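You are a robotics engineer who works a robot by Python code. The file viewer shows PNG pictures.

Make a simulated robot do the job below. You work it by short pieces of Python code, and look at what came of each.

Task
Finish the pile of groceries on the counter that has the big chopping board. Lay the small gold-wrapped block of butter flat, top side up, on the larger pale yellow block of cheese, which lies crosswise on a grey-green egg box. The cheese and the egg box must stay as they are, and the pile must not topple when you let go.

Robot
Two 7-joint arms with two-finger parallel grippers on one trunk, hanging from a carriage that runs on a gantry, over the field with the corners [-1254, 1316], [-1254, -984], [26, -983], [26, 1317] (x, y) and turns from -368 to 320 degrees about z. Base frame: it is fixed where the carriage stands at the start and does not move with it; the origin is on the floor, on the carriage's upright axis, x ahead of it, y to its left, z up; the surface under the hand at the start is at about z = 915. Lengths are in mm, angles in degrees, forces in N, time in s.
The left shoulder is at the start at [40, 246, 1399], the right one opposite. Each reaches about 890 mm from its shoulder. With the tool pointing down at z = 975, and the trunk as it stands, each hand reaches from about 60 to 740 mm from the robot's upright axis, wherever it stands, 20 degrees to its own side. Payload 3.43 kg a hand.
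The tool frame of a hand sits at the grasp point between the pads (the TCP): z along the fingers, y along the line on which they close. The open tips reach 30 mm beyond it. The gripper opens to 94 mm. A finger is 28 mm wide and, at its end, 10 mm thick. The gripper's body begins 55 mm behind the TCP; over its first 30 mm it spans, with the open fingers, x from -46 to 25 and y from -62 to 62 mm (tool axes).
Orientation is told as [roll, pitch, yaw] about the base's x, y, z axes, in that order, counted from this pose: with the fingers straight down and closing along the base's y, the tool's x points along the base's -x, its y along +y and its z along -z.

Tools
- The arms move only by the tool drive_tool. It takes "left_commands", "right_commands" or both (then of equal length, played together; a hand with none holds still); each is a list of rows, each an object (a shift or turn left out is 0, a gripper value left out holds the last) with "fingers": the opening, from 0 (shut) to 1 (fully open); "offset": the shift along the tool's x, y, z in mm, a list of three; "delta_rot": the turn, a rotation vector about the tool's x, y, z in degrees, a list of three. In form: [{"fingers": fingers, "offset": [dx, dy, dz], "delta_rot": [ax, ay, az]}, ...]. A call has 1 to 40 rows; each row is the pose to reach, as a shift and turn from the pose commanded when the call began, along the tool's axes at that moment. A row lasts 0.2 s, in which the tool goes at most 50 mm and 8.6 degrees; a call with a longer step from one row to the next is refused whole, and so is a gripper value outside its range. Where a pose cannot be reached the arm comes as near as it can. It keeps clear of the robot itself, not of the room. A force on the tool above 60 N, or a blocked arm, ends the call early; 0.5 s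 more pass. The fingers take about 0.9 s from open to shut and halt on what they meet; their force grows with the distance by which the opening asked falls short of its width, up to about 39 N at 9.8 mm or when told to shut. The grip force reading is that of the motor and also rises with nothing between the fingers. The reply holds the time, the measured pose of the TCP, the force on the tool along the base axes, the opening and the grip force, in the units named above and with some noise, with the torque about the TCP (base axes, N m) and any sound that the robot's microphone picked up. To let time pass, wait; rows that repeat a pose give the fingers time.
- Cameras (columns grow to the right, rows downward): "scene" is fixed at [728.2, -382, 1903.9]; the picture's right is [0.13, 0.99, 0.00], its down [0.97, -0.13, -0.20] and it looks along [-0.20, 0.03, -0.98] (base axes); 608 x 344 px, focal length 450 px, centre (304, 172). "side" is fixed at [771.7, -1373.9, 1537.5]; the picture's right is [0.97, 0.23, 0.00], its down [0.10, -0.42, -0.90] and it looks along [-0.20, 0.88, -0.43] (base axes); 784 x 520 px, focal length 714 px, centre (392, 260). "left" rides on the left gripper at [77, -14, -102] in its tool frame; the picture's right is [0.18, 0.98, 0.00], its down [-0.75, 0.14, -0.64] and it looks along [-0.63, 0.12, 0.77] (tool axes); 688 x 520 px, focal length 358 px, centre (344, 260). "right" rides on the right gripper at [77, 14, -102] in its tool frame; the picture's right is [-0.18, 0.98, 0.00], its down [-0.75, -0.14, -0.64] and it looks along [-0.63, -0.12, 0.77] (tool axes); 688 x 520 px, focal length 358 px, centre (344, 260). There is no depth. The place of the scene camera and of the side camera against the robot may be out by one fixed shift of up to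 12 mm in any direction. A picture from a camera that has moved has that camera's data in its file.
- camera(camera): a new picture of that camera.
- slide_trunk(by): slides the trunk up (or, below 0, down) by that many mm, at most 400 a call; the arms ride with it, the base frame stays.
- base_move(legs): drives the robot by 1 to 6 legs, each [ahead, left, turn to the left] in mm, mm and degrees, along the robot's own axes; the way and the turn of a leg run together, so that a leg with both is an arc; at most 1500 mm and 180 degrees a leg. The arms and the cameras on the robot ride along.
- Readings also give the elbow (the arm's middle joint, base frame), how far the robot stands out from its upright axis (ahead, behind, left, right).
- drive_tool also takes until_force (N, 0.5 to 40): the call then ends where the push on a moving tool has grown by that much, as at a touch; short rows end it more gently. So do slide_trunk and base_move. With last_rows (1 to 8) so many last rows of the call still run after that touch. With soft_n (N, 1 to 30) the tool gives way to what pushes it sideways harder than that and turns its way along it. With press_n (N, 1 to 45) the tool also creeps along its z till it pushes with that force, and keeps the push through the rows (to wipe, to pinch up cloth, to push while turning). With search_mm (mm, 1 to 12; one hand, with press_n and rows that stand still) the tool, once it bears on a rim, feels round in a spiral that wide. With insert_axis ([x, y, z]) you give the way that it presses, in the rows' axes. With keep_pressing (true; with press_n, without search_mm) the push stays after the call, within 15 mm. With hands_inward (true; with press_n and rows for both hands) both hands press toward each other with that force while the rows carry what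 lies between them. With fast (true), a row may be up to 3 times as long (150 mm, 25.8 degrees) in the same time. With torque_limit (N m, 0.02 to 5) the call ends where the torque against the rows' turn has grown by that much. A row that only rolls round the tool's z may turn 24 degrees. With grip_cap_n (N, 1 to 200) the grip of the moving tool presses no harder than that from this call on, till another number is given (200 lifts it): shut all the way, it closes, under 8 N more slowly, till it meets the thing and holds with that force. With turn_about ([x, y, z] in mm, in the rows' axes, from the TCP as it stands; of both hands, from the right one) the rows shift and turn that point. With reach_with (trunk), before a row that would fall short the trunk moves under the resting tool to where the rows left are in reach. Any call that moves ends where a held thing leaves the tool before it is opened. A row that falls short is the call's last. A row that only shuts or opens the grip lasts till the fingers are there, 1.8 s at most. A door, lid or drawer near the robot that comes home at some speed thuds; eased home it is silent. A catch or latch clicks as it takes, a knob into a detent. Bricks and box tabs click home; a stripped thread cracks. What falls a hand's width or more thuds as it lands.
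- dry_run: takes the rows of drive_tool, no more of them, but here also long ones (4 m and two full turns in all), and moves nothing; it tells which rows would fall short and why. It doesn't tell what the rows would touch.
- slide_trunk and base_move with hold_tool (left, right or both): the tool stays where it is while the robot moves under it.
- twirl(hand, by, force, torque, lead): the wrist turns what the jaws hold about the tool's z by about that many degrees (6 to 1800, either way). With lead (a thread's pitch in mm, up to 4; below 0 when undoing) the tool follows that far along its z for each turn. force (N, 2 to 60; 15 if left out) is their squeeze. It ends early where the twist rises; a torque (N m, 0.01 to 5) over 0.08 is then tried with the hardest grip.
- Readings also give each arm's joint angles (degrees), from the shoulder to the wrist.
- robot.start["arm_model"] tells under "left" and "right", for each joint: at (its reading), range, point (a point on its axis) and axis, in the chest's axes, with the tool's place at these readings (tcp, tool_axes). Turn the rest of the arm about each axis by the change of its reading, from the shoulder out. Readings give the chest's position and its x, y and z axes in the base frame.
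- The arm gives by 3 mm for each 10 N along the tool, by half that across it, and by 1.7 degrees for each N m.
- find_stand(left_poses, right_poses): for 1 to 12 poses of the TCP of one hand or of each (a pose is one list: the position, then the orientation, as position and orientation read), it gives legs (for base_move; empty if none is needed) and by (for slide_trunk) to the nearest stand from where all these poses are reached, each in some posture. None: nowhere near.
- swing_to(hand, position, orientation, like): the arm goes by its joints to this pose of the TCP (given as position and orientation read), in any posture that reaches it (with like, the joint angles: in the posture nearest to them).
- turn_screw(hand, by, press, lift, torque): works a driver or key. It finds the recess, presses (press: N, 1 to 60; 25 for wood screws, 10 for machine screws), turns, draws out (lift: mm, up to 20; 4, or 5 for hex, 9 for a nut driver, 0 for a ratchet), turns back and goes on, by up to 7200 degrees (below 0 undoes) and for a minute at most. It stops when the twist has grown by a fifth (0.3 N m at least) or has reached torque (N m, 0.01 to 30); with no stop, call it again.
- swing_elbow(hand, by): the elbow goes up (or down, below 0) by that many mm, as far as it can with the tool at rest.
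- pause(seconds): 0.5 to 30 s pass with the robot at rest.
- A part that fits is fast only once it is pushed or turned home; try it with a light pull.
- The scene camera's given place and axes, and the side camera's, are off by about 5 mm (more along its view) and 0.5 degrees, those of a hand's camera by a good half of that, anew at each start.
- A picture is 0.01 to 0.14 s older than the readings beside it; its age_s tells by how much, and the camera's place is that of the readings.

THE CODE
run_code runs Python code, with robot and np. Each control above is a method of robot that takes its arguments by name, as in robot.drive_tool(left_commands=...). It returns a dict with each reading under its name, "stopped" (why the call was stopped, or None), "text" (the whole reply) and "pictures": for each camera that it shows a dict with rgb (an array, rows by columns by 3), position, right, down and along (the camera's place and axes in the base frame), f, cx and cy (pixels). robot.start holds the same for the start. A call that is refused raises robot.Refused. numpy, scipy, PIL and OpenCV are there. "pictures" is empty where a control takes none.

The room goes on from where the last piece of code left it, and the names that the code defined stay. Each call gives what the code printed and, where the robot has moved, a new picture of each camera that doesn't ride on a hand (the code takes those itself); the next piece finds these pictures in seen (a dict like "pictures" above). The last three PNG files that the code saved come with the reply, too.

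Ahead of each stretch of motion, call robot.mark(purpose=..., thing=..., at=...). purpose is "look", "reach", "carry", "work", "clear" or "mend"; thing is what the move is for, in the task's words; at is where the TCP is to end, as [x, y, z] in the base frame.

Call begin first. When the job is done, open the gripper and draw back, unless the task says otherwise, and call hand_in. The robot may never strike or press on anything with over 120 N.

Request:
begin()

```text
The code runs in /workdir/runs/start0.
time: 0.0
left_position: [639.3, -43.7, 1233.1]
left_orientation: [0.0, 0.1, 0.1]
left_contact_force: [1.2, 0.4, 0.3]
left_torque: [0.0, -0.01, 0.02]
left_opening: 93.9
left_grasp_force: 0.1
left_joint angles: [65.7, -23.5, -11.8, 47.1, 3.4, -115.0, 23.0]
left_elbow: [331.5, 104.6, 1299.6]
right_position: [368.0, -525.6, 1253.4]
right_orientation: [0.0, 0.1, 0.0]
right_contact_force: [0.4, -1.1, -0.4]
right_torque: [0.01, 0.01, 0.0]
right_opening: 93.9
right_grasp_force: 0.0
right_joint angles: [-2.5, 116.6, 0.7, 108.1, -79.3, 24.6, 111.2]
right_elbow: [79.6, -549.9, 1549.4]
trunk travel left (down, up): [-632.0, 149.0]
robot x, y, heading: [1.9, 6.1, 0.1]
stands out: [691.0, 94.0, 322.0, 627.0]
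chest position: [0.4, 0.3, 1400.0]
chest axes: [[1.0, 0.0, 0.0], [0.0, 1.0, 0.0], [0.0, 0.0, 1.0]]
at 0 s; pictures: scene, side
```

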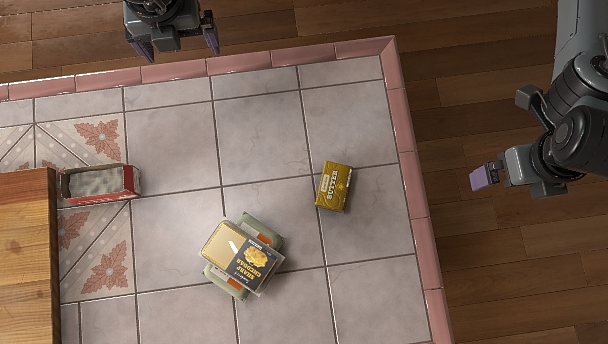

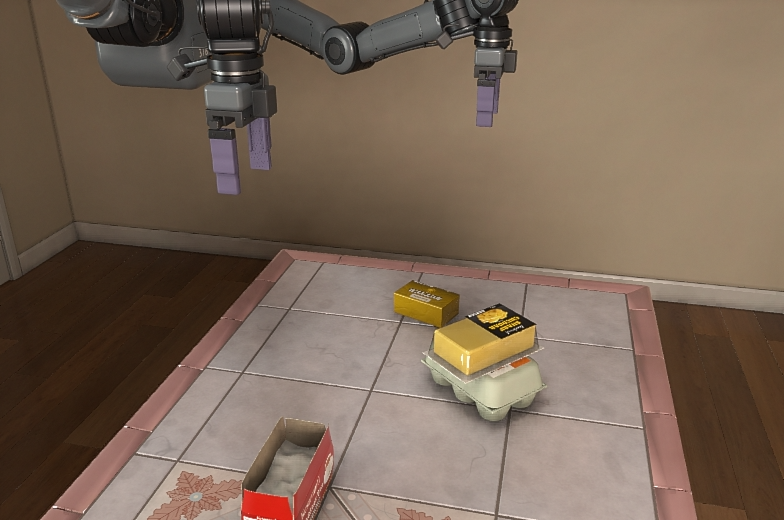

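```python
from PIL import Image
import json
print(robot.start.keys())
P={}
for c in ['scene','side','left','right']:
    r=robot.camera(camera=c)
    p=r['pictures'][c]
    P[c]=p
    print(c,{k:v for k,v in p.items() if k!='rgb'})
    Image.fromarray(p['rgb']).save(f'{c}0.png')
def crop(p,box,s,name):
    im=Image.fromarray(p['rgb']).crop(box)
    im=im.resize((im.width*s,im.height*s),Image.BICUBIC)
    im.save(name)
crop(P['scene'],(180,140,380,320),5,'c1.png')
crop(P['side'],(380,260,560,430),5,'c2.png')
a=np.hstack([P['left']['rgb'],P['right']['rgb']])
Image.fromarray(a).save('c3.png')
print(robot.start['arm_model'])
```

```text
dict_keys(['stopped', 'text', 'time', 'left_position', 'left_orientation', 'left_contact_force', 'left_torque', 'left_opening', 'left_grasp_force', 'left_joint angles', 'left_elbow', 'right_position', 'right_orientation', 'right_contact_force', 'right_torque', 'right_opening', 'right_grasp_force', 'right_joint angles', 'right_elbow', 'trunk travel left (down, up)', 'robot x, y, heading', 'stands out', 'chest position', 'chest axes', 'pictures', 'arm_model'])
scene {'position': array([ 728.2, -382. , 1903.9]), 'right': array([0.1327, 0.9912, 0.    ]), 'down': array([ 0.9706, -0.13  , -0.2027]), 'along': array([-0.2009,  0.0269, -0.9792]), 'f': 450.5, 'cx': 304.0, 'cy': 172.0, 'age_s': 0.07}
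side {'position': array([  771.7, -1373.9,  1537.5]), 'right': array([0.974 , 0.2265, 0.    ]), 'down': array([ 0.0968, -0.4163, -0.9041]), 'along': array([-0.2047,  0.8806, -0.4274]), 'f': 714.3, 'cx': 392.0, 'cy': 260.0, 'age_s': 0.09}
left {'position': array([ 564.9,  -56.6, 1335.2]), 'right': array([-1.849e-01,  9.827e-01, -1.000e-04]), 'down': array([0.7532, 0.1418, 0.6423]), 'along': array([ 0.6313,  0.1188, -0.7664]), 'f': 357.5, 'cx': 344.0, 'cy': 260.0, 'age_s': 0.077}
right {'position': array([ 289.4, -510.4, 1355.5]), 'right': array([0.1845, 0.9828, 0.0013]), 'down': array([ 0.7533, -0.1423,  0.6421]), 'along': array([ 0.6312, -0.1175, -0.7666]), 'f': 357.5, 'cx': 344.0, 'cy': 260.0, 'age_s': 0.074}
{'left': {'at': [65.65, -23.48, -11.75, 47.15, 3.36, -114.96, 23.02], 'range': [[-66.0, 170.0], [-23.0, 147.0], [-147.0, 147.0], [2.0, 144.0], [-84.0, 84.0], [-115.0, 115.0], [-172.0, 172.0]], 'point': [[40.0, 173.2, 0.0], [40.0, 246.2, 0.0], [124.9, 205.7, -38.4], [333.4, 105.4, -99.2], [574.9, -15.2, -8.3], [640.1, -42.9, 24.7], [640.1, -42.9, -30.3]], 'axis': [[0.0, -1.0, 0.0], [0.4123, 0.0, 0.911], [-0.8356, 0.3984, 0.3782], [-0.4393, -0.898, -0.0247], [-0.3883, 0.165, 0.9066], [-0.3911, -0.9204, 0.0], [0.0, 0.0, 1.0]], 'slides': [False, False, False, False, False, False, False], 'tcp': [640.1, -42.9, -165.3], 'tool_axes': [[-1.0, 0.0001, 0.0], [0.0001, 1.0, 0.0], [0.0, 0.0, -1.0]]}, 'right': {'at': [-2.47, 116.61, 0.72, 108.06, -79.28, 24.56, 111.18], 'range': [[-66.0, 170.0], [-23.0, 147.0], [-147.0, 147.0], [2.0, 144.0], [-84.0, 84.0], [-115.0, 115.0], [-172.0, 172.0]], 'point': [[40.0, -173.2, 0.0], [40.0, -246.2, 0.0], [42.0, -337.1, 45.5], [77.8, -548.9, 150.6], [355.3, -495.5, 115.8], [367.1, -525.8, 44.7], [367.1, -525.8, -10.3]], 'axis': [[0.0, -1.0, 0.0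], [-0.9991, 0.0, 0.0431], [0.0193, -0.8941, 0.4474], [0.026, 0.4478, 0.8937], [0.3282, -0.8483, 0.4155], [0.9326, 0.3609, 0.0002], [0.0002, 0.0001, -1.0]], 'slides': [False, False, False, False, False, False, False], 'tcp': [367.1, -525.7, -145.3], 'tool_axes': [[-1.0, 0.0005, -0.0002], [0.0005, 1.0, 0.0001], [0.0002, 0.0001, -1.0]]}}
at 0 s; pictures: c1.png, c2.png, c3.png
```

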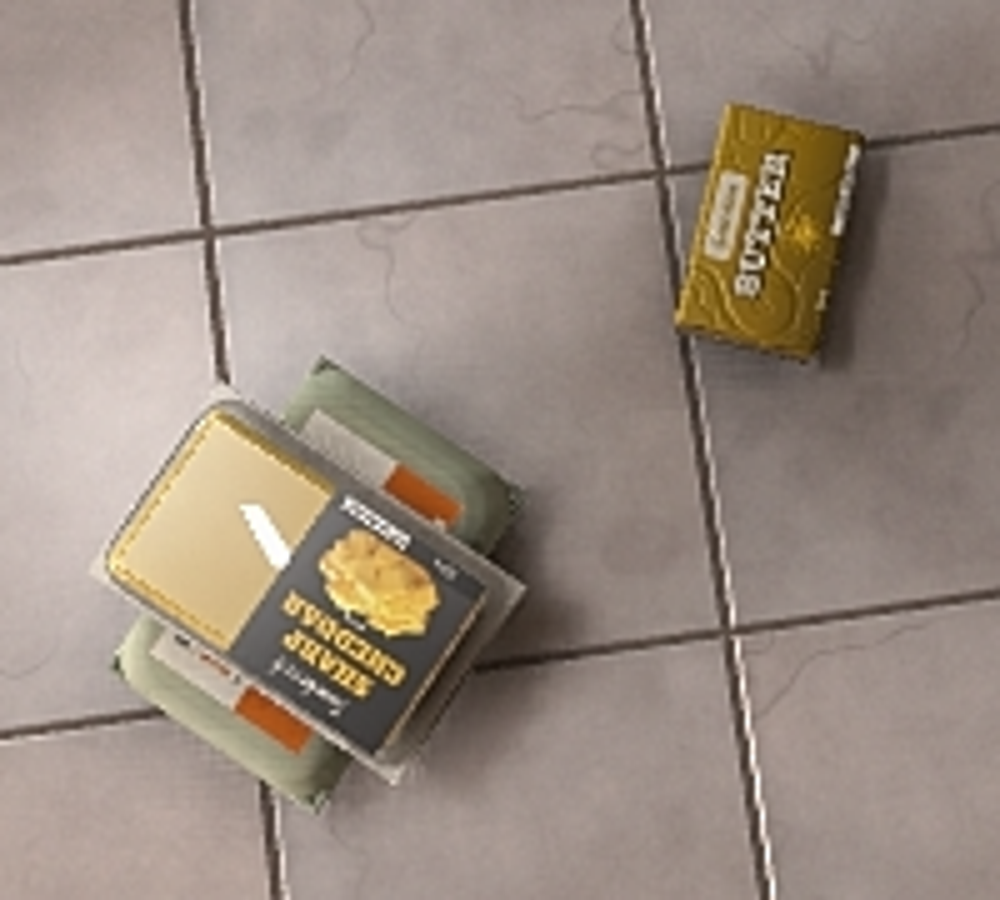

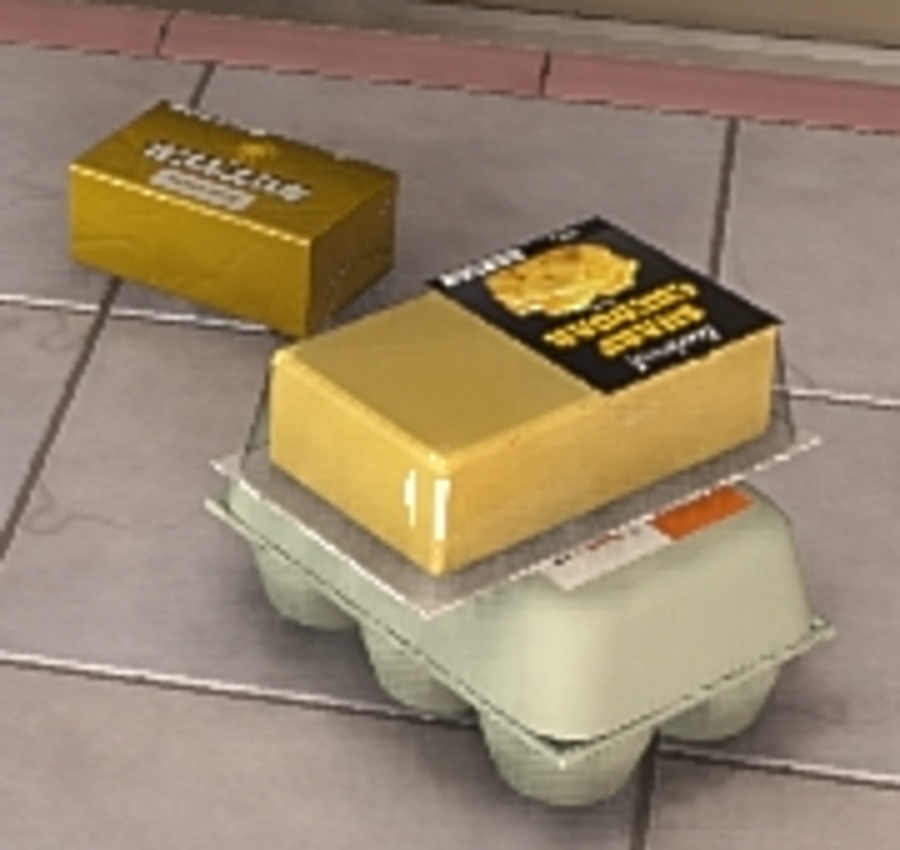

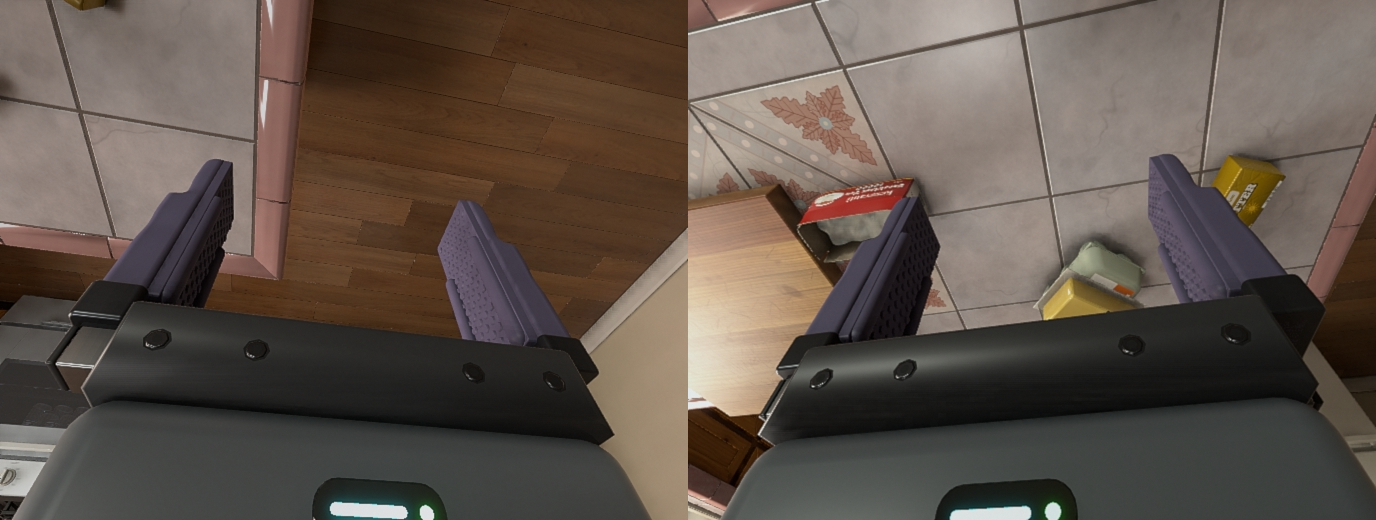

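```python
def ray(p,u,v):
    d=p['along']+p['right']*(u-p['cx'])/p['f']+p['down']*(v-p['cy'])/p['f']
    return np.array(p['position'],float),d/np.linalg.norm(d)
def tri(*rs):
    A=np.zeros((3,3));b=np.zeros(3)
    for o,d in rs:
        M=np.eye(3)-np.outer(d,d);A+=M;b+=M@o
    x=np.linalg.solve(A,b)
    return x,[round(float(np.linalg.norm(np.cross(x-o,d))),1) for o,d in rs]
def onz(p,u,v,z):
    o,d=ray(p,u,v);return o+d*(z-o[2])/d[2]
def proj(p,x):
    d=np.array(x)-p['position']
    return np.array([p['cx']+p['f']*(d@p['right'])/(d@p['along']),p['cy']+p['f']*(d@p['down'])/(d@p['along'])])
np.set_printoptions(precision=1,suppress=True)
sc=lambda u,v:ray(P['scene'],180+u/5,140+v/5)
sd=lambda u,v:ray(P['side'],380+u/5,260+v/5)
pts={'A':((728,103),(70,166)),'B':((864,132),(163,101)),'C':((815,358),(399,174)),'D':((677,327),(309,243)),
'E':((218,408),(275,355)),'F':((487,588),(598,215)),'G':((378,755),(783,322)),'H':((108,565),(440,462)),
'lab1':((337,487),(427,282)),'lab2':((228,657),(605,394)),
'flH':((90,572),(428,616)),'flG':((392,786),(822,439)),'flE':((220,382),(210,464)),
'eggH':((113,668),(562,762)),'eggG':((320,812),(835,632)),'eggE':((322,357),(207,502)),
'tile1':((660,174),(115,277)),'tile2':((727,632),(712,386))}
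T={}
for k,(a,b) in pts.items():
    T[k],e=tri(sc(*a),sd(*b));print(k,T[k],e)
for z in (915,):
    print([onz(P['side'],380+u/5,260+v/5,z) for u,v in [(70,258),(305,338),(394,262)]])
crop(P['right'],(300,130,688,340),3,'c1.png')
crop(P['left'],(0,0,300,300),3,'c2.png')
```

```text
A [ 521.1 -305.9  956.7] [5.9, 5.9]
B [ 542.1 -249.7  956.6] [6.4, 6.4]
C [ 634.1 -285.4  955.8] [4.9, 4.9]
D [ 612.7 -341.3  956.3] [4.1, 4.1]
E [ 630.4 -525.9 1023.6] [5.6, 5.6]
F [ 711.8 -430.4 1026.5] [4.6, 4.6]
G [ 768.1 -478.9 1024.9] [4.8, 4.8]
H [ 683.8 -573.5 1025.5] [4.5, 4.5]
lab1 [ 667.  -482.8 1027.5] [5.5, 5.5]
lab2 [ 723.7 -531.2 1026.4] [4.0, 4.0]
flH [ 684.  -589.1  987.5] [5.0, 5.0]
flG [ 782.1 -478.8  988.1] [4.9, 4.9]
flE [ 614.6 -530.   987.9] [4.5, 4.5]
eggH [ 722.  -592.   948.6] [4.9, 4.9]
eggG [ 790.7 -513.6  946.9] [4.9, 4.9]
eggE [ 606.  -492.1  949.9] [5.6, 5.6]
tile1 [ 544.  -338.2  933.4] [6.2, 6.2]
tile2 [ 744.5 -336.6  916.2] [7.8, 7.8]
[array([ 525.4, -298.5,  915. ]), array([ 615.5, -334.2,  915. ]), array([ 637.4, -275.4,  915. ])]
at 0 s; pictures: c1.png, c2.png
```

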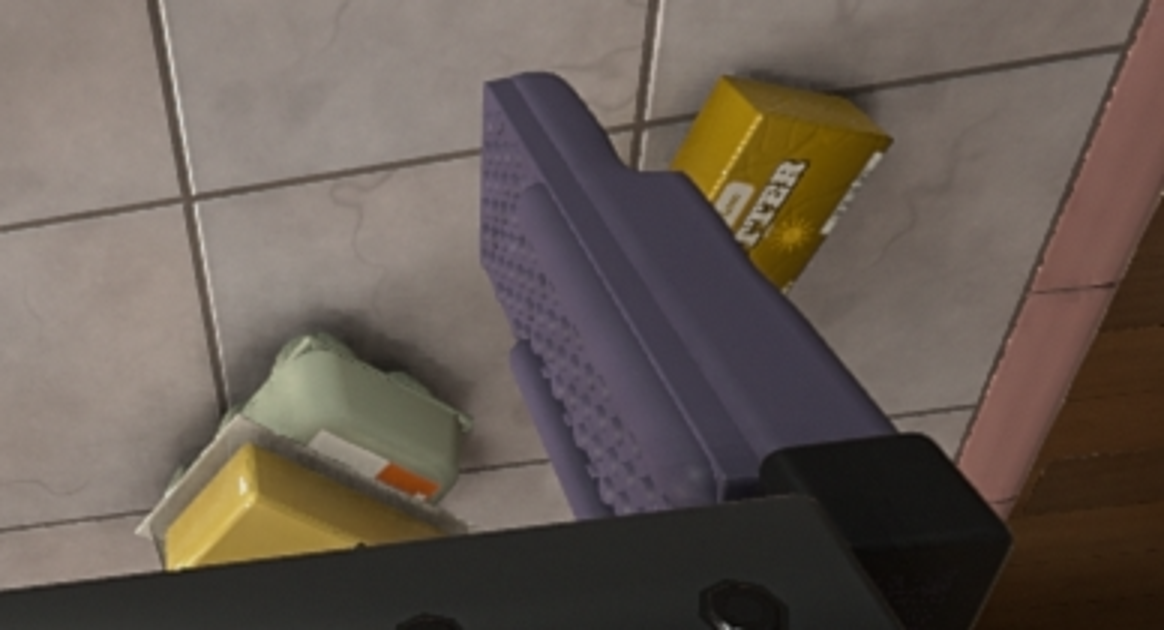

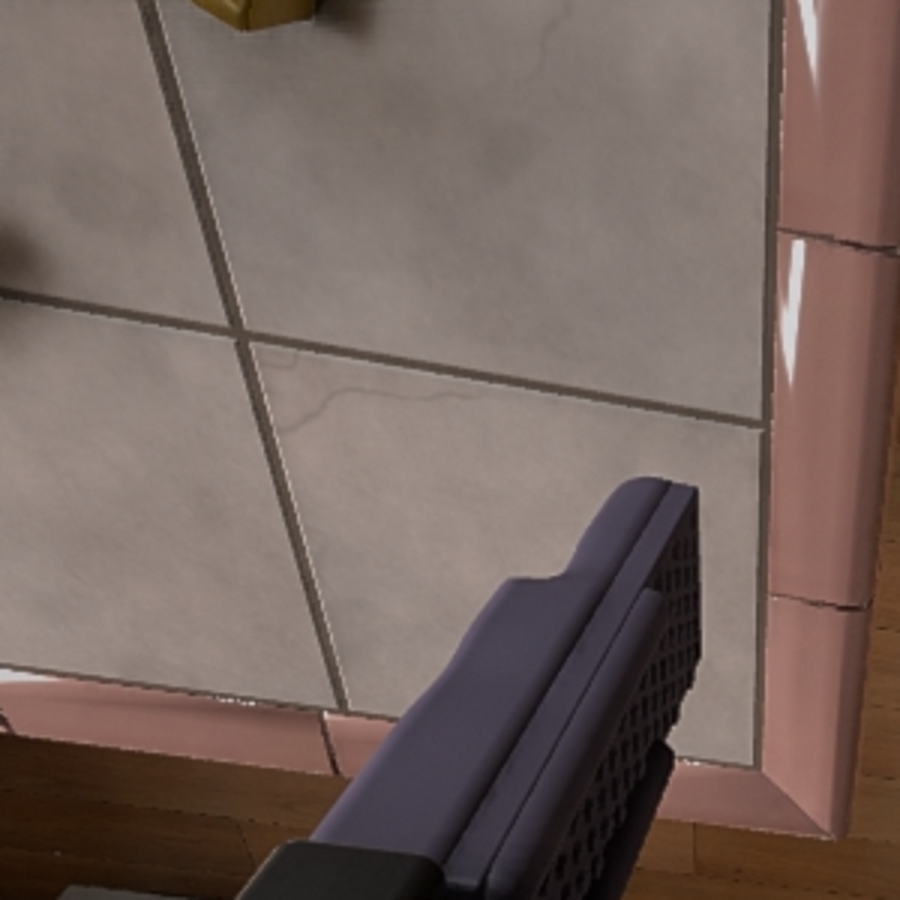

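```python
from scipy.spatial.transform import Rotation as Rot
R0=np.diag([-1.,1.,-1.])
def Rof(o): return Rot.from_euler('xyz',o,degrees=True).as_matrix()@R0
rt=lambda u,v:ray(P['right'],300+u/3,130+v/3)
lf=lambda u,v:ray(P['left'],u/3,v/3)
print('A',tri(sc(728,103),sd(70,166),rt(762,112)))
print('B',tri(sc(864,132),sd(163,101),rt(892,138)))
print('E',tri(sc(218,408),sd(275,355),rt(250,445)))
print('flE',tri(sc(220,382),sd(210,464),rt(238,414)))
print('tile2',tri(sc(727,632),sd(712,386),lf(240,335)), onz(P['left'],80,335/3,915),onz(P['scene'],180+727/5,140+632/5,915),onz(P['side'],380+712/5,260+386/5,915))
print('tile1', onz(P['right'],300+638/3,130+126/3,915),onz(P['scene'],180+660/5,140+174/5,915),onz(P['side'],380+115/5,260+277/5,915))
print('tile3', onz(P['right'],300+188/3,130+199/3,915),onz(P['scene'],180+208/5,140+234/5,915))
print('Abottom',onz(P['right'],300+722/3,130+76/3,915))
for name,poses in {'aligned':[[577,-295,1080,0,0,-21],[577,-295,950,0,0,-21],[698,-502,1120,0,0,49],[698,-502,1058,0,0,49]],
                   'cross':[[577,-295,1080,0,0,-21],[577,-295,950,0,0,-21],[698,-502,1120,0,0,-41],[698,-502,1058,0,0,-41]]}.items():
    for h in ('right','left'):
        try:
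            r=robot.find_stand(**{h+'_poses':poses});print(name,h,r['text'])
        except Exception as e: print(name,h,e)
```

```text
A (array([ 520.9, -303.1,  957.3]), [6.5, 6.2, 4.3])
B (array([ 542.1, -248.2,  957.7]), [6.6, 6.6, 3.0])
E (array([ 625.6, -520.9, 1012.2]), [7.6, 11.3, 9.9])
flE (array([ 614.7, -526.4,  987.1]), [6.2, 4.2, 4.5])
tile2 (array([ 746.7, -332.6,  913. ]), [10.8, 5.5, 5.8]) [ 750.1 -327.4  915. ] [ 736.7 -336.8  915. ] [ 752.2 -334.3  915. ]
tile1 [ 543.4 -328.7  915. ] [ 534.  -337.9  915. ] [ 543.7 -308.1  915. ]
tile3 [ 542.8 -530.8  915. ] [ 534.3 -541.2  915. ]
Abottom [ 525.9 -295.7  915. ]
aligned right legs: [[23.0, -150.0, 0.0], [0.0, 0.0, 30.0]]
by: 0.0
aligned left legs: [[23.0, -300.0, 0.0], [0.0, 0.0, -60.0]]
by: 0.0
cross right legs: [[23.0, -150.0, 0.0], [0.0, 0.0, 30.0]]
by: 0.0
cross left legs: [[23.0, -300.0, 0.0], [0.0, 0.0, -60.0]]
by: 0.0
at 0 s; pictures: scene, side
```

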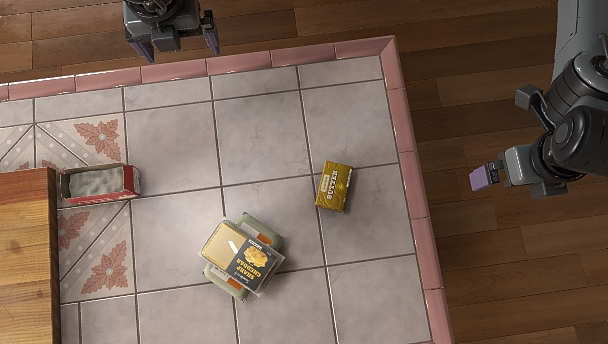

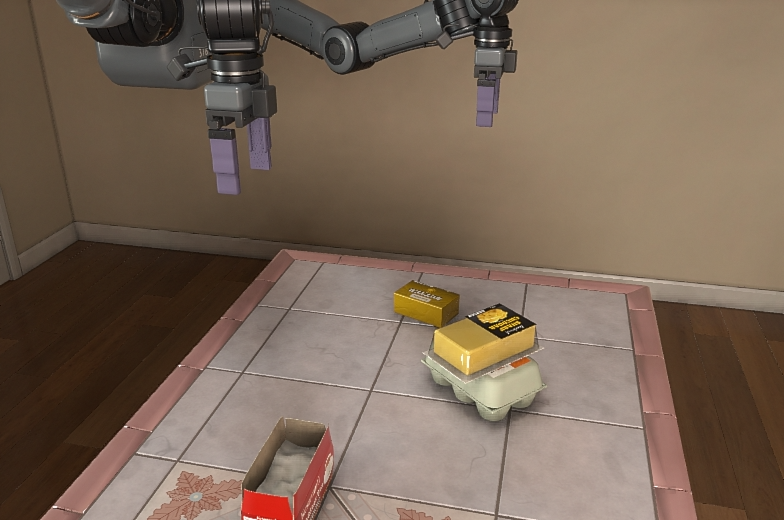

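```python
M=robot.start['arm_model']['right']
q0=np.array(M['at']);rng=np.array(M['range'])
def fk(q):
    R=np.eye(3);t=np.zeros(3);J=[]
    for i in range(7):
        a=np.array(M['axis'][i]);a=a/np.linalg.norm(a);p=np.array(M['point'][i])
        J.append((R@p+t,R@a))
        Ri=Rot.from_rotvec(a*np.radians(q[i]-q0[i])).as_matrix()
        t=R@(p-Ri@p)+t;R=R@Ri
    return R@np.array(M['tcp'])+t,R@np.array(M['tool_axes']).T,J
def ik(q,p,R,n=30):
    q=q.copy()
    for _ in range(n):
        x,Rx,J=fk(q)
        e=np.r_[(p-x)/300,Rot.from_matrix(R@Rx.T).as_rotvec()]
        Jm=np.array([np.r_[np.cross(a,x-o)/300,a] for o,a in J]).T
        mid=rng.mean(1);half=(rng[:,1]-rng[:,0])/2
        g=-((q-mid)/half)**7*0.01
        Ji=Jm.T@np.linalg.inv(Jm@Jm.T+1e-4*np.eye(6))
        dq=Ji@e+(np.eye(7)-Ji@Jm)@g
        q=np.clip(q+np.degrees(dq),rng[:,0],rng[:,1])
        if np.linalg.norm(e)<1e-3:break
    x,Rx,J=fk(q)
    return q,np.linalg.norm(p-x),J[3][0]
def sim(bx,by,th,way):
    Rb=Rot.from_euler('z',th,degrees=True).as_matrix();c=np.array([bx,by,1400.])
    q=q0.copy();x,R,_=fk(q);x=Rb@x+c;yaw=th
    print('stand',bx,by,th,'hand',x)
    for w in way:
        for s in np.linspace(0,1,15)[1:]:
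            p=x+(np.array(w[:3])-x)*s;y=yaw+(w[3]-yaw)*s
            q,e,el=ik(q,Rb.T@(p-c),Rb.T@Rof([0,0,y]))
        x=np.array(w[:3],float);yaw=w[3]
        print('  ',w,q,round(e,1),Rb@el+c)
way=[[582,-290,1080,-21],[582,-290,950,-21],[582,-290,1090,-21],[702,-497,1100,49],[702,-497,1058,49],[690,-497,1180,49]]
for st in [(20,-100,20),(20,-150,15),(20,-150,20),(20,-150,30),(0,-60,28),(20,-200,20)]:
    sim(*st,way)
off=np.array([10,9.5,0])
for k in 'ABCD':print(k,onz(P['scene'],180+pts[k][0][0]/5,140+pts[k][0][1]/5,955)+off)
for k in 'EFGH':print(k,onz(P['scene'],180+pts[k][0][0]/5,140+pts[k][0][1]/5,1023)+off)
```

```text
stand 20 -100 20 hand [ 544.8 -468.4 1254.7]
   [582, -290, 1080, -21] [-66.  124.5  47.7 103.7 -64.8   7.2 172. ] 8.8 [ 421.9 -498.8 1466.6]
   [582, -290, 950, -21] [-66.  136.6  30.1  96.5 -40.1   5.  172. ] 102.3 [ 448.5 -441.4 1479.9]
   [582, -290, 1090, -21] [-66.  123.8  49.5 104.  -66.9   7.4 172. ] 6.6 [ 419.9 -502.1 1466.1]
   [702, -497, 1100, 49] [-62.1 127.3  23.6  65.2 -55.3  32.3  73.9] 0.0 [ 422.8 -493.9 1475.5]
   [702, -497, 1058, 49] [-66.  130.2  17.2  65.3 -43.4  34.4  81.3] 0.0 [ 433.3 -480.8 1464.4]
   [690, -497, 1180, 49] [-45.4 130.9  10.1  72.5 -55.7  38.4  76.4] 0.0 [ 399.7 -492.4 1536.7]
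stand 20 -150 15 hand [ 510.7 -562.8 1254.7]
   [582, -290, 1080, -21] [-66.  139.8  51.3  98.1 -62.6  10.6 172. ] 48.0 [ 424.1 -503.6 1493.8]
   [582, -290, 950, -21] [-66.  147.   39.1  92.5 -45.5   5.8 172. ] 155.6 [ 435.5 -467.4 1497.8]
   [582, -290, 1090, -21] [-66.  139.2  52.6  98.4 -64.2  11.  172. ] 42.8 [ 422.9 -506.4 1493.6]
   [702, -497, 1100, 49] [-64.2 141.4  19.8  66.9 -45.   37.5  87.2] 0.0 [ 423.2 -507.2 1491.6]
   [702, -497, 1058, 49] [-66.  145.9   9.6  67.2 -28.4  39.3  98.5] 13.5 [ 432.6 -486.6 1487.1]
   [690, -497, 1180, 49] [-49.3 146.4   5.6  75.5 -37.7  45.   94.3] 0.0 [ 397.7 -495.  1561.6]
stand 20 -150 20 hand [ 544.8 -518.4 1254.7]
   [582, -290, 1080, -21] [-66.  131.4  50.9 102.6 -64.5   7.8 172. ] 35.2 [ 438.6 -513.1 1480.5]
   [582, -290, 950, -21] [-66.  140.8  36.8  96.2 -44.8   3.5 172. ] 135.9 [ 455.2 -466.  1488.7]
   [582, -290, 1090, -21] [-66.  130.8  52.4 102.9 -66.3   8.1 172. ] 31.0 [ 437.3 -516.  1480.1]
   [702, -497, 1100, 49] [-61.  130.9  23.1  70.6 -52.8  31.2  82. ] 0.0 [ 429.6 -526.9 1487. ]
   [702, -497, 1058, 49] [-66.  132.6  20.6  69.5 -44.9  31.4  86.1] 0.0 [ 439.4 -517.  1469.8]
   [690, -497, 1180, 49] [-46.4 132.7  15.2  76.6 -56.8  35.9  82.1] 0.0 [ 405.1 -530.9 1540.6]
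stand 20 -150 30 hand [ 600.8 -421.7 1254.7]
   [582, -290, 1080, -21] [-66.  113.1  51.  110.5 -70.4   2.  172. ] 10.0 [ 458.5 -529.9 1445.2]
   [582, -290, 950, -21] [-66.  126.   31.5 102.5 -43.9  -0.9 172. ] 89.9 [ 487.4 -469.7 1462.1]
   [582, -290, 1090, -21] [-66.  112.5  52.9 110.9 -72.4   2.5 172. ] 8.1 [ 456.8 -532.6 1444.8]
   [702, -497, 1100, 49] [-53.3 107.7  31.3  75.1 -70.   16.   71.1] 0.0 [ 432.7 -562.9 1449.5]
   [702, -497, 1058, 49] [-58.9 109.8  28.2  74.5 -61.1  18.   74.3] 0.0 [ 442.2 -552.9 1442.7]
   [690, -497, 1180, 49] [-34.9 107.4  24.6  78.7 -81.4  16.2  69.7] 0.0 [ 414.  -575.6 1477. ]
stand 0 -60 28 hand [ 570.9 -351.8 1254.7]
   [582, -290, 1080, -21] [-43.2 115.7  17.1 106.8 -57.3   9.8 172. ] 0.0 [ 405.4 -464.5 1492.6]
   [582, -290, 950, -21] [-66.  123.2  19.6  96.8 -36.6   5.7 172. ] 32.5 [ 448.5 -414.9 1452.1]
   [582, -290, 1090, -21] [-43.3 113.3  20.9 106.8 -61.7   9.1 170.9] 0.0 [ 401.  -473.1 1484.9]
   [702, -497, 1100, 49] [-51.1 120.8   1.1  63.6 -45.5  39.   74.4] 0.0 [ 424.3 -442.3 1485.1]
   [702, -497, 1058, 49] [-59.4 120.3   4.4  61.7 -39.8  38.1  77.4] 0.0 [ 433.3 -438.2 1461.2]
   [690, -497, 1180, 49] [-34.9 123.6  -7.2  68.6 -53.9  41.3  70.5] 0.0 [ 399.8 -448.3 1533.3]
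stand 20 -200 20 hand [ 544.8 -568.4 1254.7]
   [582, -290, 1080, -21] [-66.  138.2  54.7 100.3 -65.5   8.3 172. ] 63.4 [ 450.9 -525.  1493.2]
   [582, -290, 950, -21] [-66.  145.7  42.9  94.8 -49.5   2.7 172. ] 168.2 [ 460.4 -486.2 1497.8]
   [582, -290, 1090, -21] [-66.  137.7  55.9 100.6 -67.    8.7 172. ] 57.9 [ 450.  -527.6 1493. ]
   [702, -497, 1100, 49] [-60.7 135.5  22.7  74.4 -49.7  31.2  89.9] 0.0 [ 438.2 -553.4 1497.3]
   [702, -497, 1058, 49] [-66.  136.7  21.5  72.7 -43.6  30.3  92.7] 0.1 [ 447.8 -544.8 1476.8]
   [690, -497, 1180, 49] [-47.5 136.4  17.5  80.  -54.8  35.5  89.4] 0.0 [ 412.8 -560.2 1548.3]
A [ 524.8 -296.8  955. ]
B [ 545.3 -240.5  955. ]
C [ 639.1 -276.1  955. ]
D [ 618.3 -332.1  955. ]
E [ 634.7 -517.  1023. ]
F [ 717.2 -421.3 1023. ]
G [ 773.4 -469.7 1023. ]
H [ 689.2 -564.9 1023. ]
at 0 s; pictures: none, as the robot has not moved
```

```python
def rows_for(p0,Rc,poses):
    out=[]
    for ps in poses:
        p,R=ps[0],ps[1]
        row={'offset':[float(v) for v in Rc.T@(np.array(p)-p0)],'delta_rot':[float(v) for v in Rot.from_matrix(Rc.T@R).as_rotvec(degrees=True)]}
        if len(ps)>2 and ps[2] is not None: row['fingers']=float(ps[2])
        out.append(row)
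    return out
p0=np.array(robot.start['right_position']);Rc=Rof(robot.start['right_orientation'])
def dry(bx,by,th,dz,way):
    Rb=Rot.from_euler('z',th,degrees=True).as_matrix();c=np.array([bx,by,dz])
    poses=[(Rb.T@(np.array(w[:3])-c),Rb.T@Rof([0,0,w[3]])) for w in way]
    r=robot.dry_run(right_commands=rows_for(p0,Rc,poses))
    print((bx,by,th,dz),r['text'],'\n')
way=[[582,-286,1080,-21],[582,-286,950,-21],[582,-286,1090,-21],[704,-493,1100,49],[704,-493,1058,49],[690,-497,1180,49]]
for st in [(0,0,0,0),(20,0,0,-120),(20,-50,25,0),(20,-50,25,-120),(20,0,25,-120),(20,-150,30,0),(20,0,15,-120)]:
    dry(*st,way)
```

```text
(0, 0, 0, 0) right hand would fall short: row 1, 2, 3, 4, 5, 6 (row 1: joint 1, 2 at its end (1 is at the shoulder); short by 34.0 mm and 2.0 degrees; another posture of the arm reaches the last pose; with reach_with the robot looks for a place from which the rows are in reach) 

(20, 0, 0, -120) right hand would fall short: row 2, 4, 5, 6 (row 2: joint 1, 2 at its end (1 is at the shoulder); short by 44.0 mm and 0.0 degrees; another posture of the arm reaches the last pose; with reach_with the robot looks for a place from which the rows are in reach) 

(20, -50, 25, 0) right hand would fall short: row 2 (row 2: joint 1, 7 at its end (1 is at the shoulder); short by 27.0 mm and 0.0 degrees; another posture of the arm reaches the last pose; with reach_with the robot looks for a place from which the rows are in reach) 

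(20, -50, 25, -120) every row is in reach 

(20, 0, 25, -120) every row is in reach 

(20, -150, 30, 0) right hand would fall short: row 1, 2, 3 (row 1: joint 1, 7 at its end (1 is at the shoulder); short by 31.0 mm and 7.0 degrees; another posture of the arm reaches the last pose; with reach_with the robot looks for a place from which the rows are in reach) 

(20, 0, 15, -120) every row is in reach
at 0 s; pictures: scene, side
```

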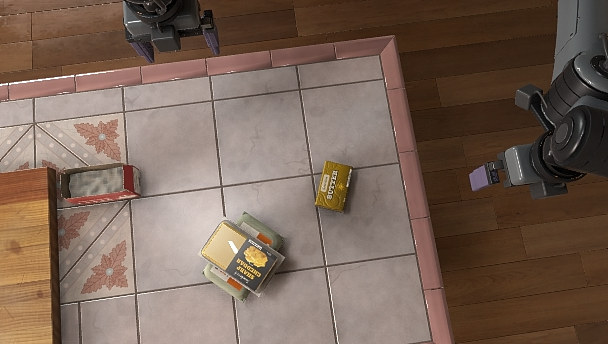

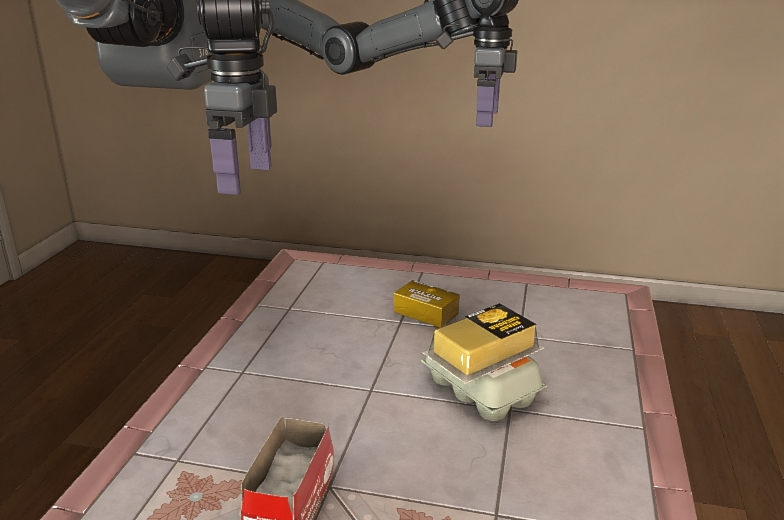

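```python
way=[[582,-286,1040,-26],[582,-280,940,-26],[582,-286,1090,-21],[714,-503,1100,54],[714,-503,1050,54],[690,-497,1180,49]]
for st in [(15,0,20,-140),(15,0,22,-150),(0,0,22,-140)]:
    dry(*st,way)
def sim2(bx,by,th,dz,way):
    sim(bx,by,th,[[w[0],w[1],w[2]-dz,w[3]] for w in way])
sim2(15,0,21,-140,way)
```

```text
(15, 0, 20, -140) every row is in reach 

(15, 0, 22, -150) every row is in reach 

(0, 0, 22, -140) every row is in reach 

stand 15 0 21 hand [ 546.1 -359.2 1254.7]
   [582, -286, 1180, -26] [-30.9 120.4  17.8 106.3 -66.5  20.  170.3] 0.0 [ 353.6 -441.7 1538.7]
   [582, -280, 1080, -26] [-48.6 119.5  21.7 103.8 -56.   11.6 172. ] 0.0 [ 386.  -431.  1495.3]
   [582, -286, 1230, -21] [-26.4 120.4  21.2 105.2 -74.3  23.7 163. ] 0.0 [ 342.7 -444.9 1549.2]
   [714, -503, 1240, 54] [-50.7 135.1  -6.   48.1 -49.8  61.6  60. ] 0.0 [ 417.2 -367.8 1526.6]
   [714, -503, 1190, 54] [-54.7 132.2  -1.9  49.8 -46.4  56.3  63. ] 0.0 [ 420.3 -377.7 1505.6]
   [690, -497, 1320, 49] [-39.6 139.5 -12.9  52.2 -57.4  65.9  59.2] 0.0 [ 393.8 -359.5 1575.8]
at 0 s; pictures: scene, side
```

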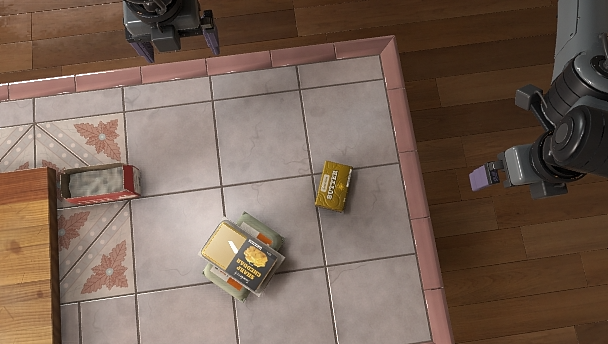

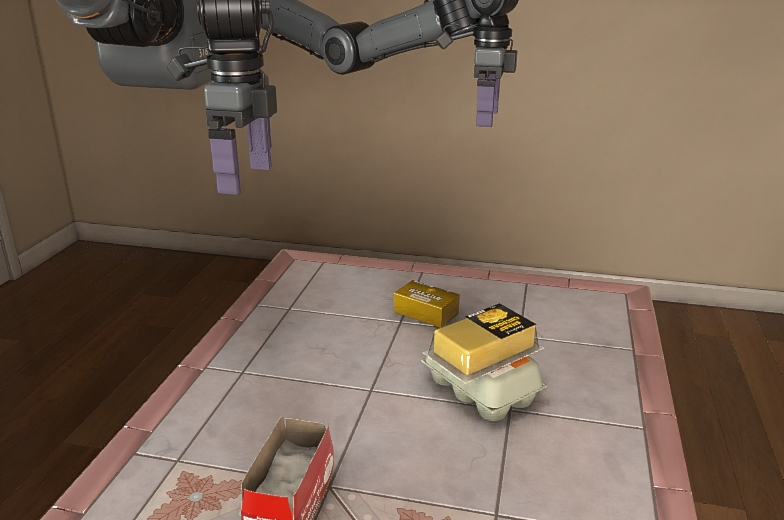

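```python
robot.mark(purpose='reach',thing='gold-wrapped block of butter',at=[582,-286,950])
r=robot.base_move(legs=[[10,0,22]]);print(r['text'])
P1=robot.camera(camera='right')['pictures']['right']
Image.fromarray(P1['rgb']).save('r1.png')
if not r['stopped']:
    r=robot.slide_trunk(by=-140);print(r['text'])
    P2=robot.camera(camera='right')['pictures']['right']
    Image.fromarray(P2['rgb']).save('r2.png')
```

```text
time: 1.6
left_position: [619.8, 197.1, 1234.0]
left_orientation: [0.0, 0.0, 21.6]
left_contact_force: [-0.5, -0.2, -0.3]
left_torque: [0.01, -0.01, -0.02]
left_opening: 93.9
left_grasp_force: 0.0
left_joint angles: [65.6, -23.5, -11.7, 47.2, 3.4, -115.0, 23.0]
left_elbow: [281.6, 224.4, 1301.2]
right_position: [545.1, -350.8, 1253.2]
right_orientation: [-0.1, 0.0, 21.6]
right_contact_force: [-0.2, 0.4, 0.8]
right_torque: [-0.03, 0.03, 0.01]
right_opening: 93.9
right_grasp_force: 0.1
right_joint angles: [-2.5, 116.6, 0.7, 108.0, -79.3, 24.6, 111.2]
right_elbow: [282.9, -478.6, 1549.3]
trunk travel left (down, up): [-632.0, 149.0]
robot x, y, heading: [9.2, 3.3, 21.7]
stands out: [691.0, 94.0, 322.0, 626.0]
chest position: [9.0, 1.3, 1398.5]
chest axes: [[0.9293, 0.3693, -0.0001], [-0.3693, 0.9293, 0.0], [0.0, 0.0001, 1.0]]
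time: 3.9
left_position: [620.5, 198.2, 1094.6]
left_orientation: [0.0, 0.0, 21.6]
left_contact_force: [-0.2, -0.5, 0.1]
left_torque: [-0.01, -0.01, 0.01]
left_opening: 93.9
left_grasp_force: 0.0
left_joint angles: [65.6, -23.6, -11.0, 47.2, 1.6, -115.0, 24.4]
left_elbow: [278.6, 218.8, 1160.2]
right_position: [544.6, -351.1, 1114.4]
right_orientation: [-0.1, 0.0, 21.7]
right_contact_force: [-0.2, -0.1, 0.1]
right_torque: [-0.01, -0.04, 0.0]
right_opening: 93.9
right_grasp_force: 0.0
right_joint angles: [-2.5, 116.5, 0.8, 108.1, -79.4, 24.5, 111.2]
right_elbow: [285.8, -480.2, 1408.6]
trunk travel left (down, up): [-492.0, 289.0]
robot x, y, heading: [9.3, 3.3, 21.7]
stands out: [691.0, 94.0, 322.0, 627.0]
chest position: [9.3, 1.3, 1259.6]
chest axes: [[0.9292, 0.3697, 0.0001], [-0.3697, 0.9292, -0.0001], [-0.0001, 0.0, 1.0]]
at 4 s; pictures: scene, side, r1.png, r2.png
```

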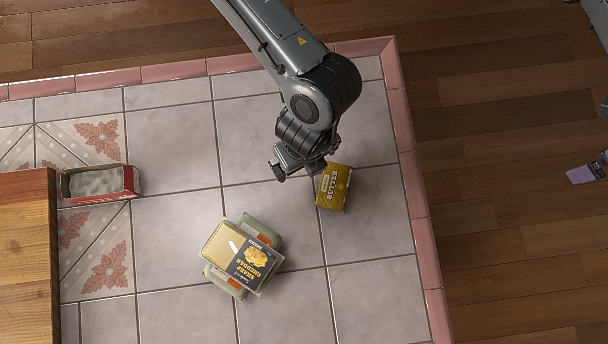

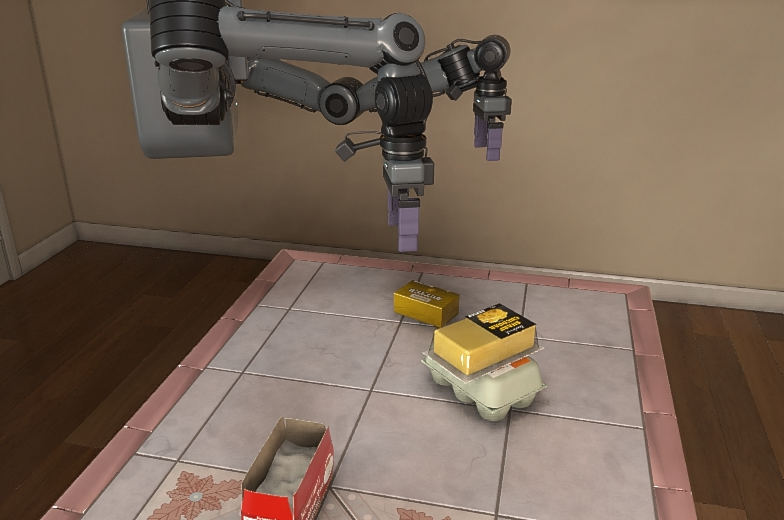

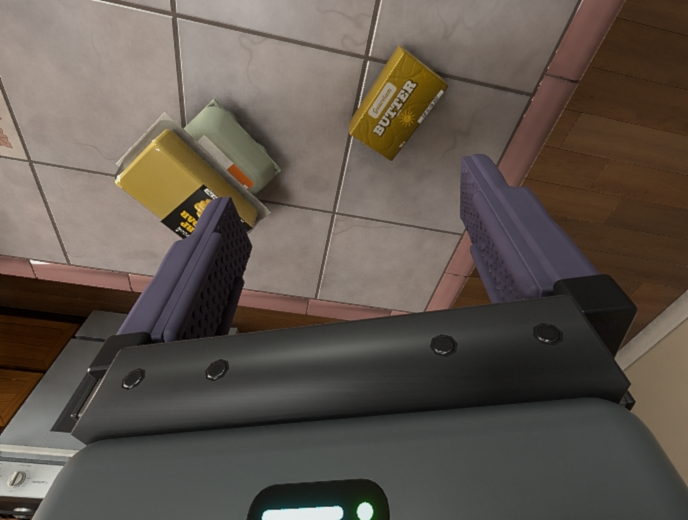

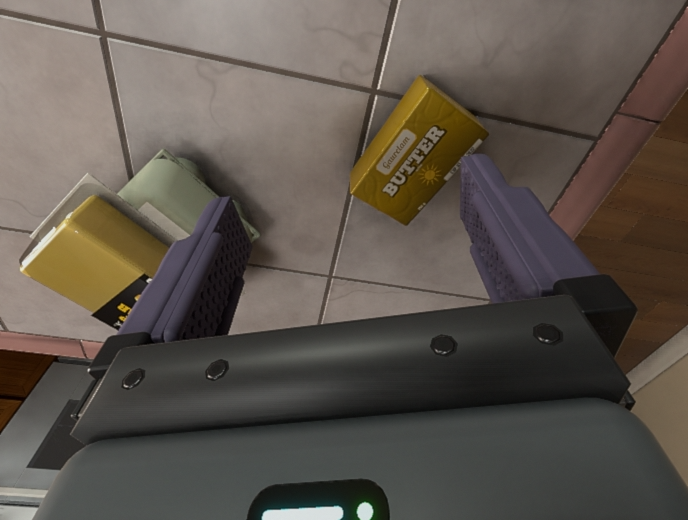

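```python
crop(P1,(320,30,470,180),6,'c1.png')
crop(P2,(330,60,510,240),5,'c2.png')
a=Image.fromarray(P1['rgb']).crop((100,85,300,255)).resize((800,680),Image.BICUBIC)
b=Image.fromarray(P2['rgb']).crop((0,140,200,340)).resize((800,800),Image.BICUBIC)
im=Image.new('RGB',(1600,800));im.paste(a,(0,0));im.paste(b,(800,0));im.save('c3.png')
```

```text
at 4 s; pictures: c1.png, c2.png, c3.png
```

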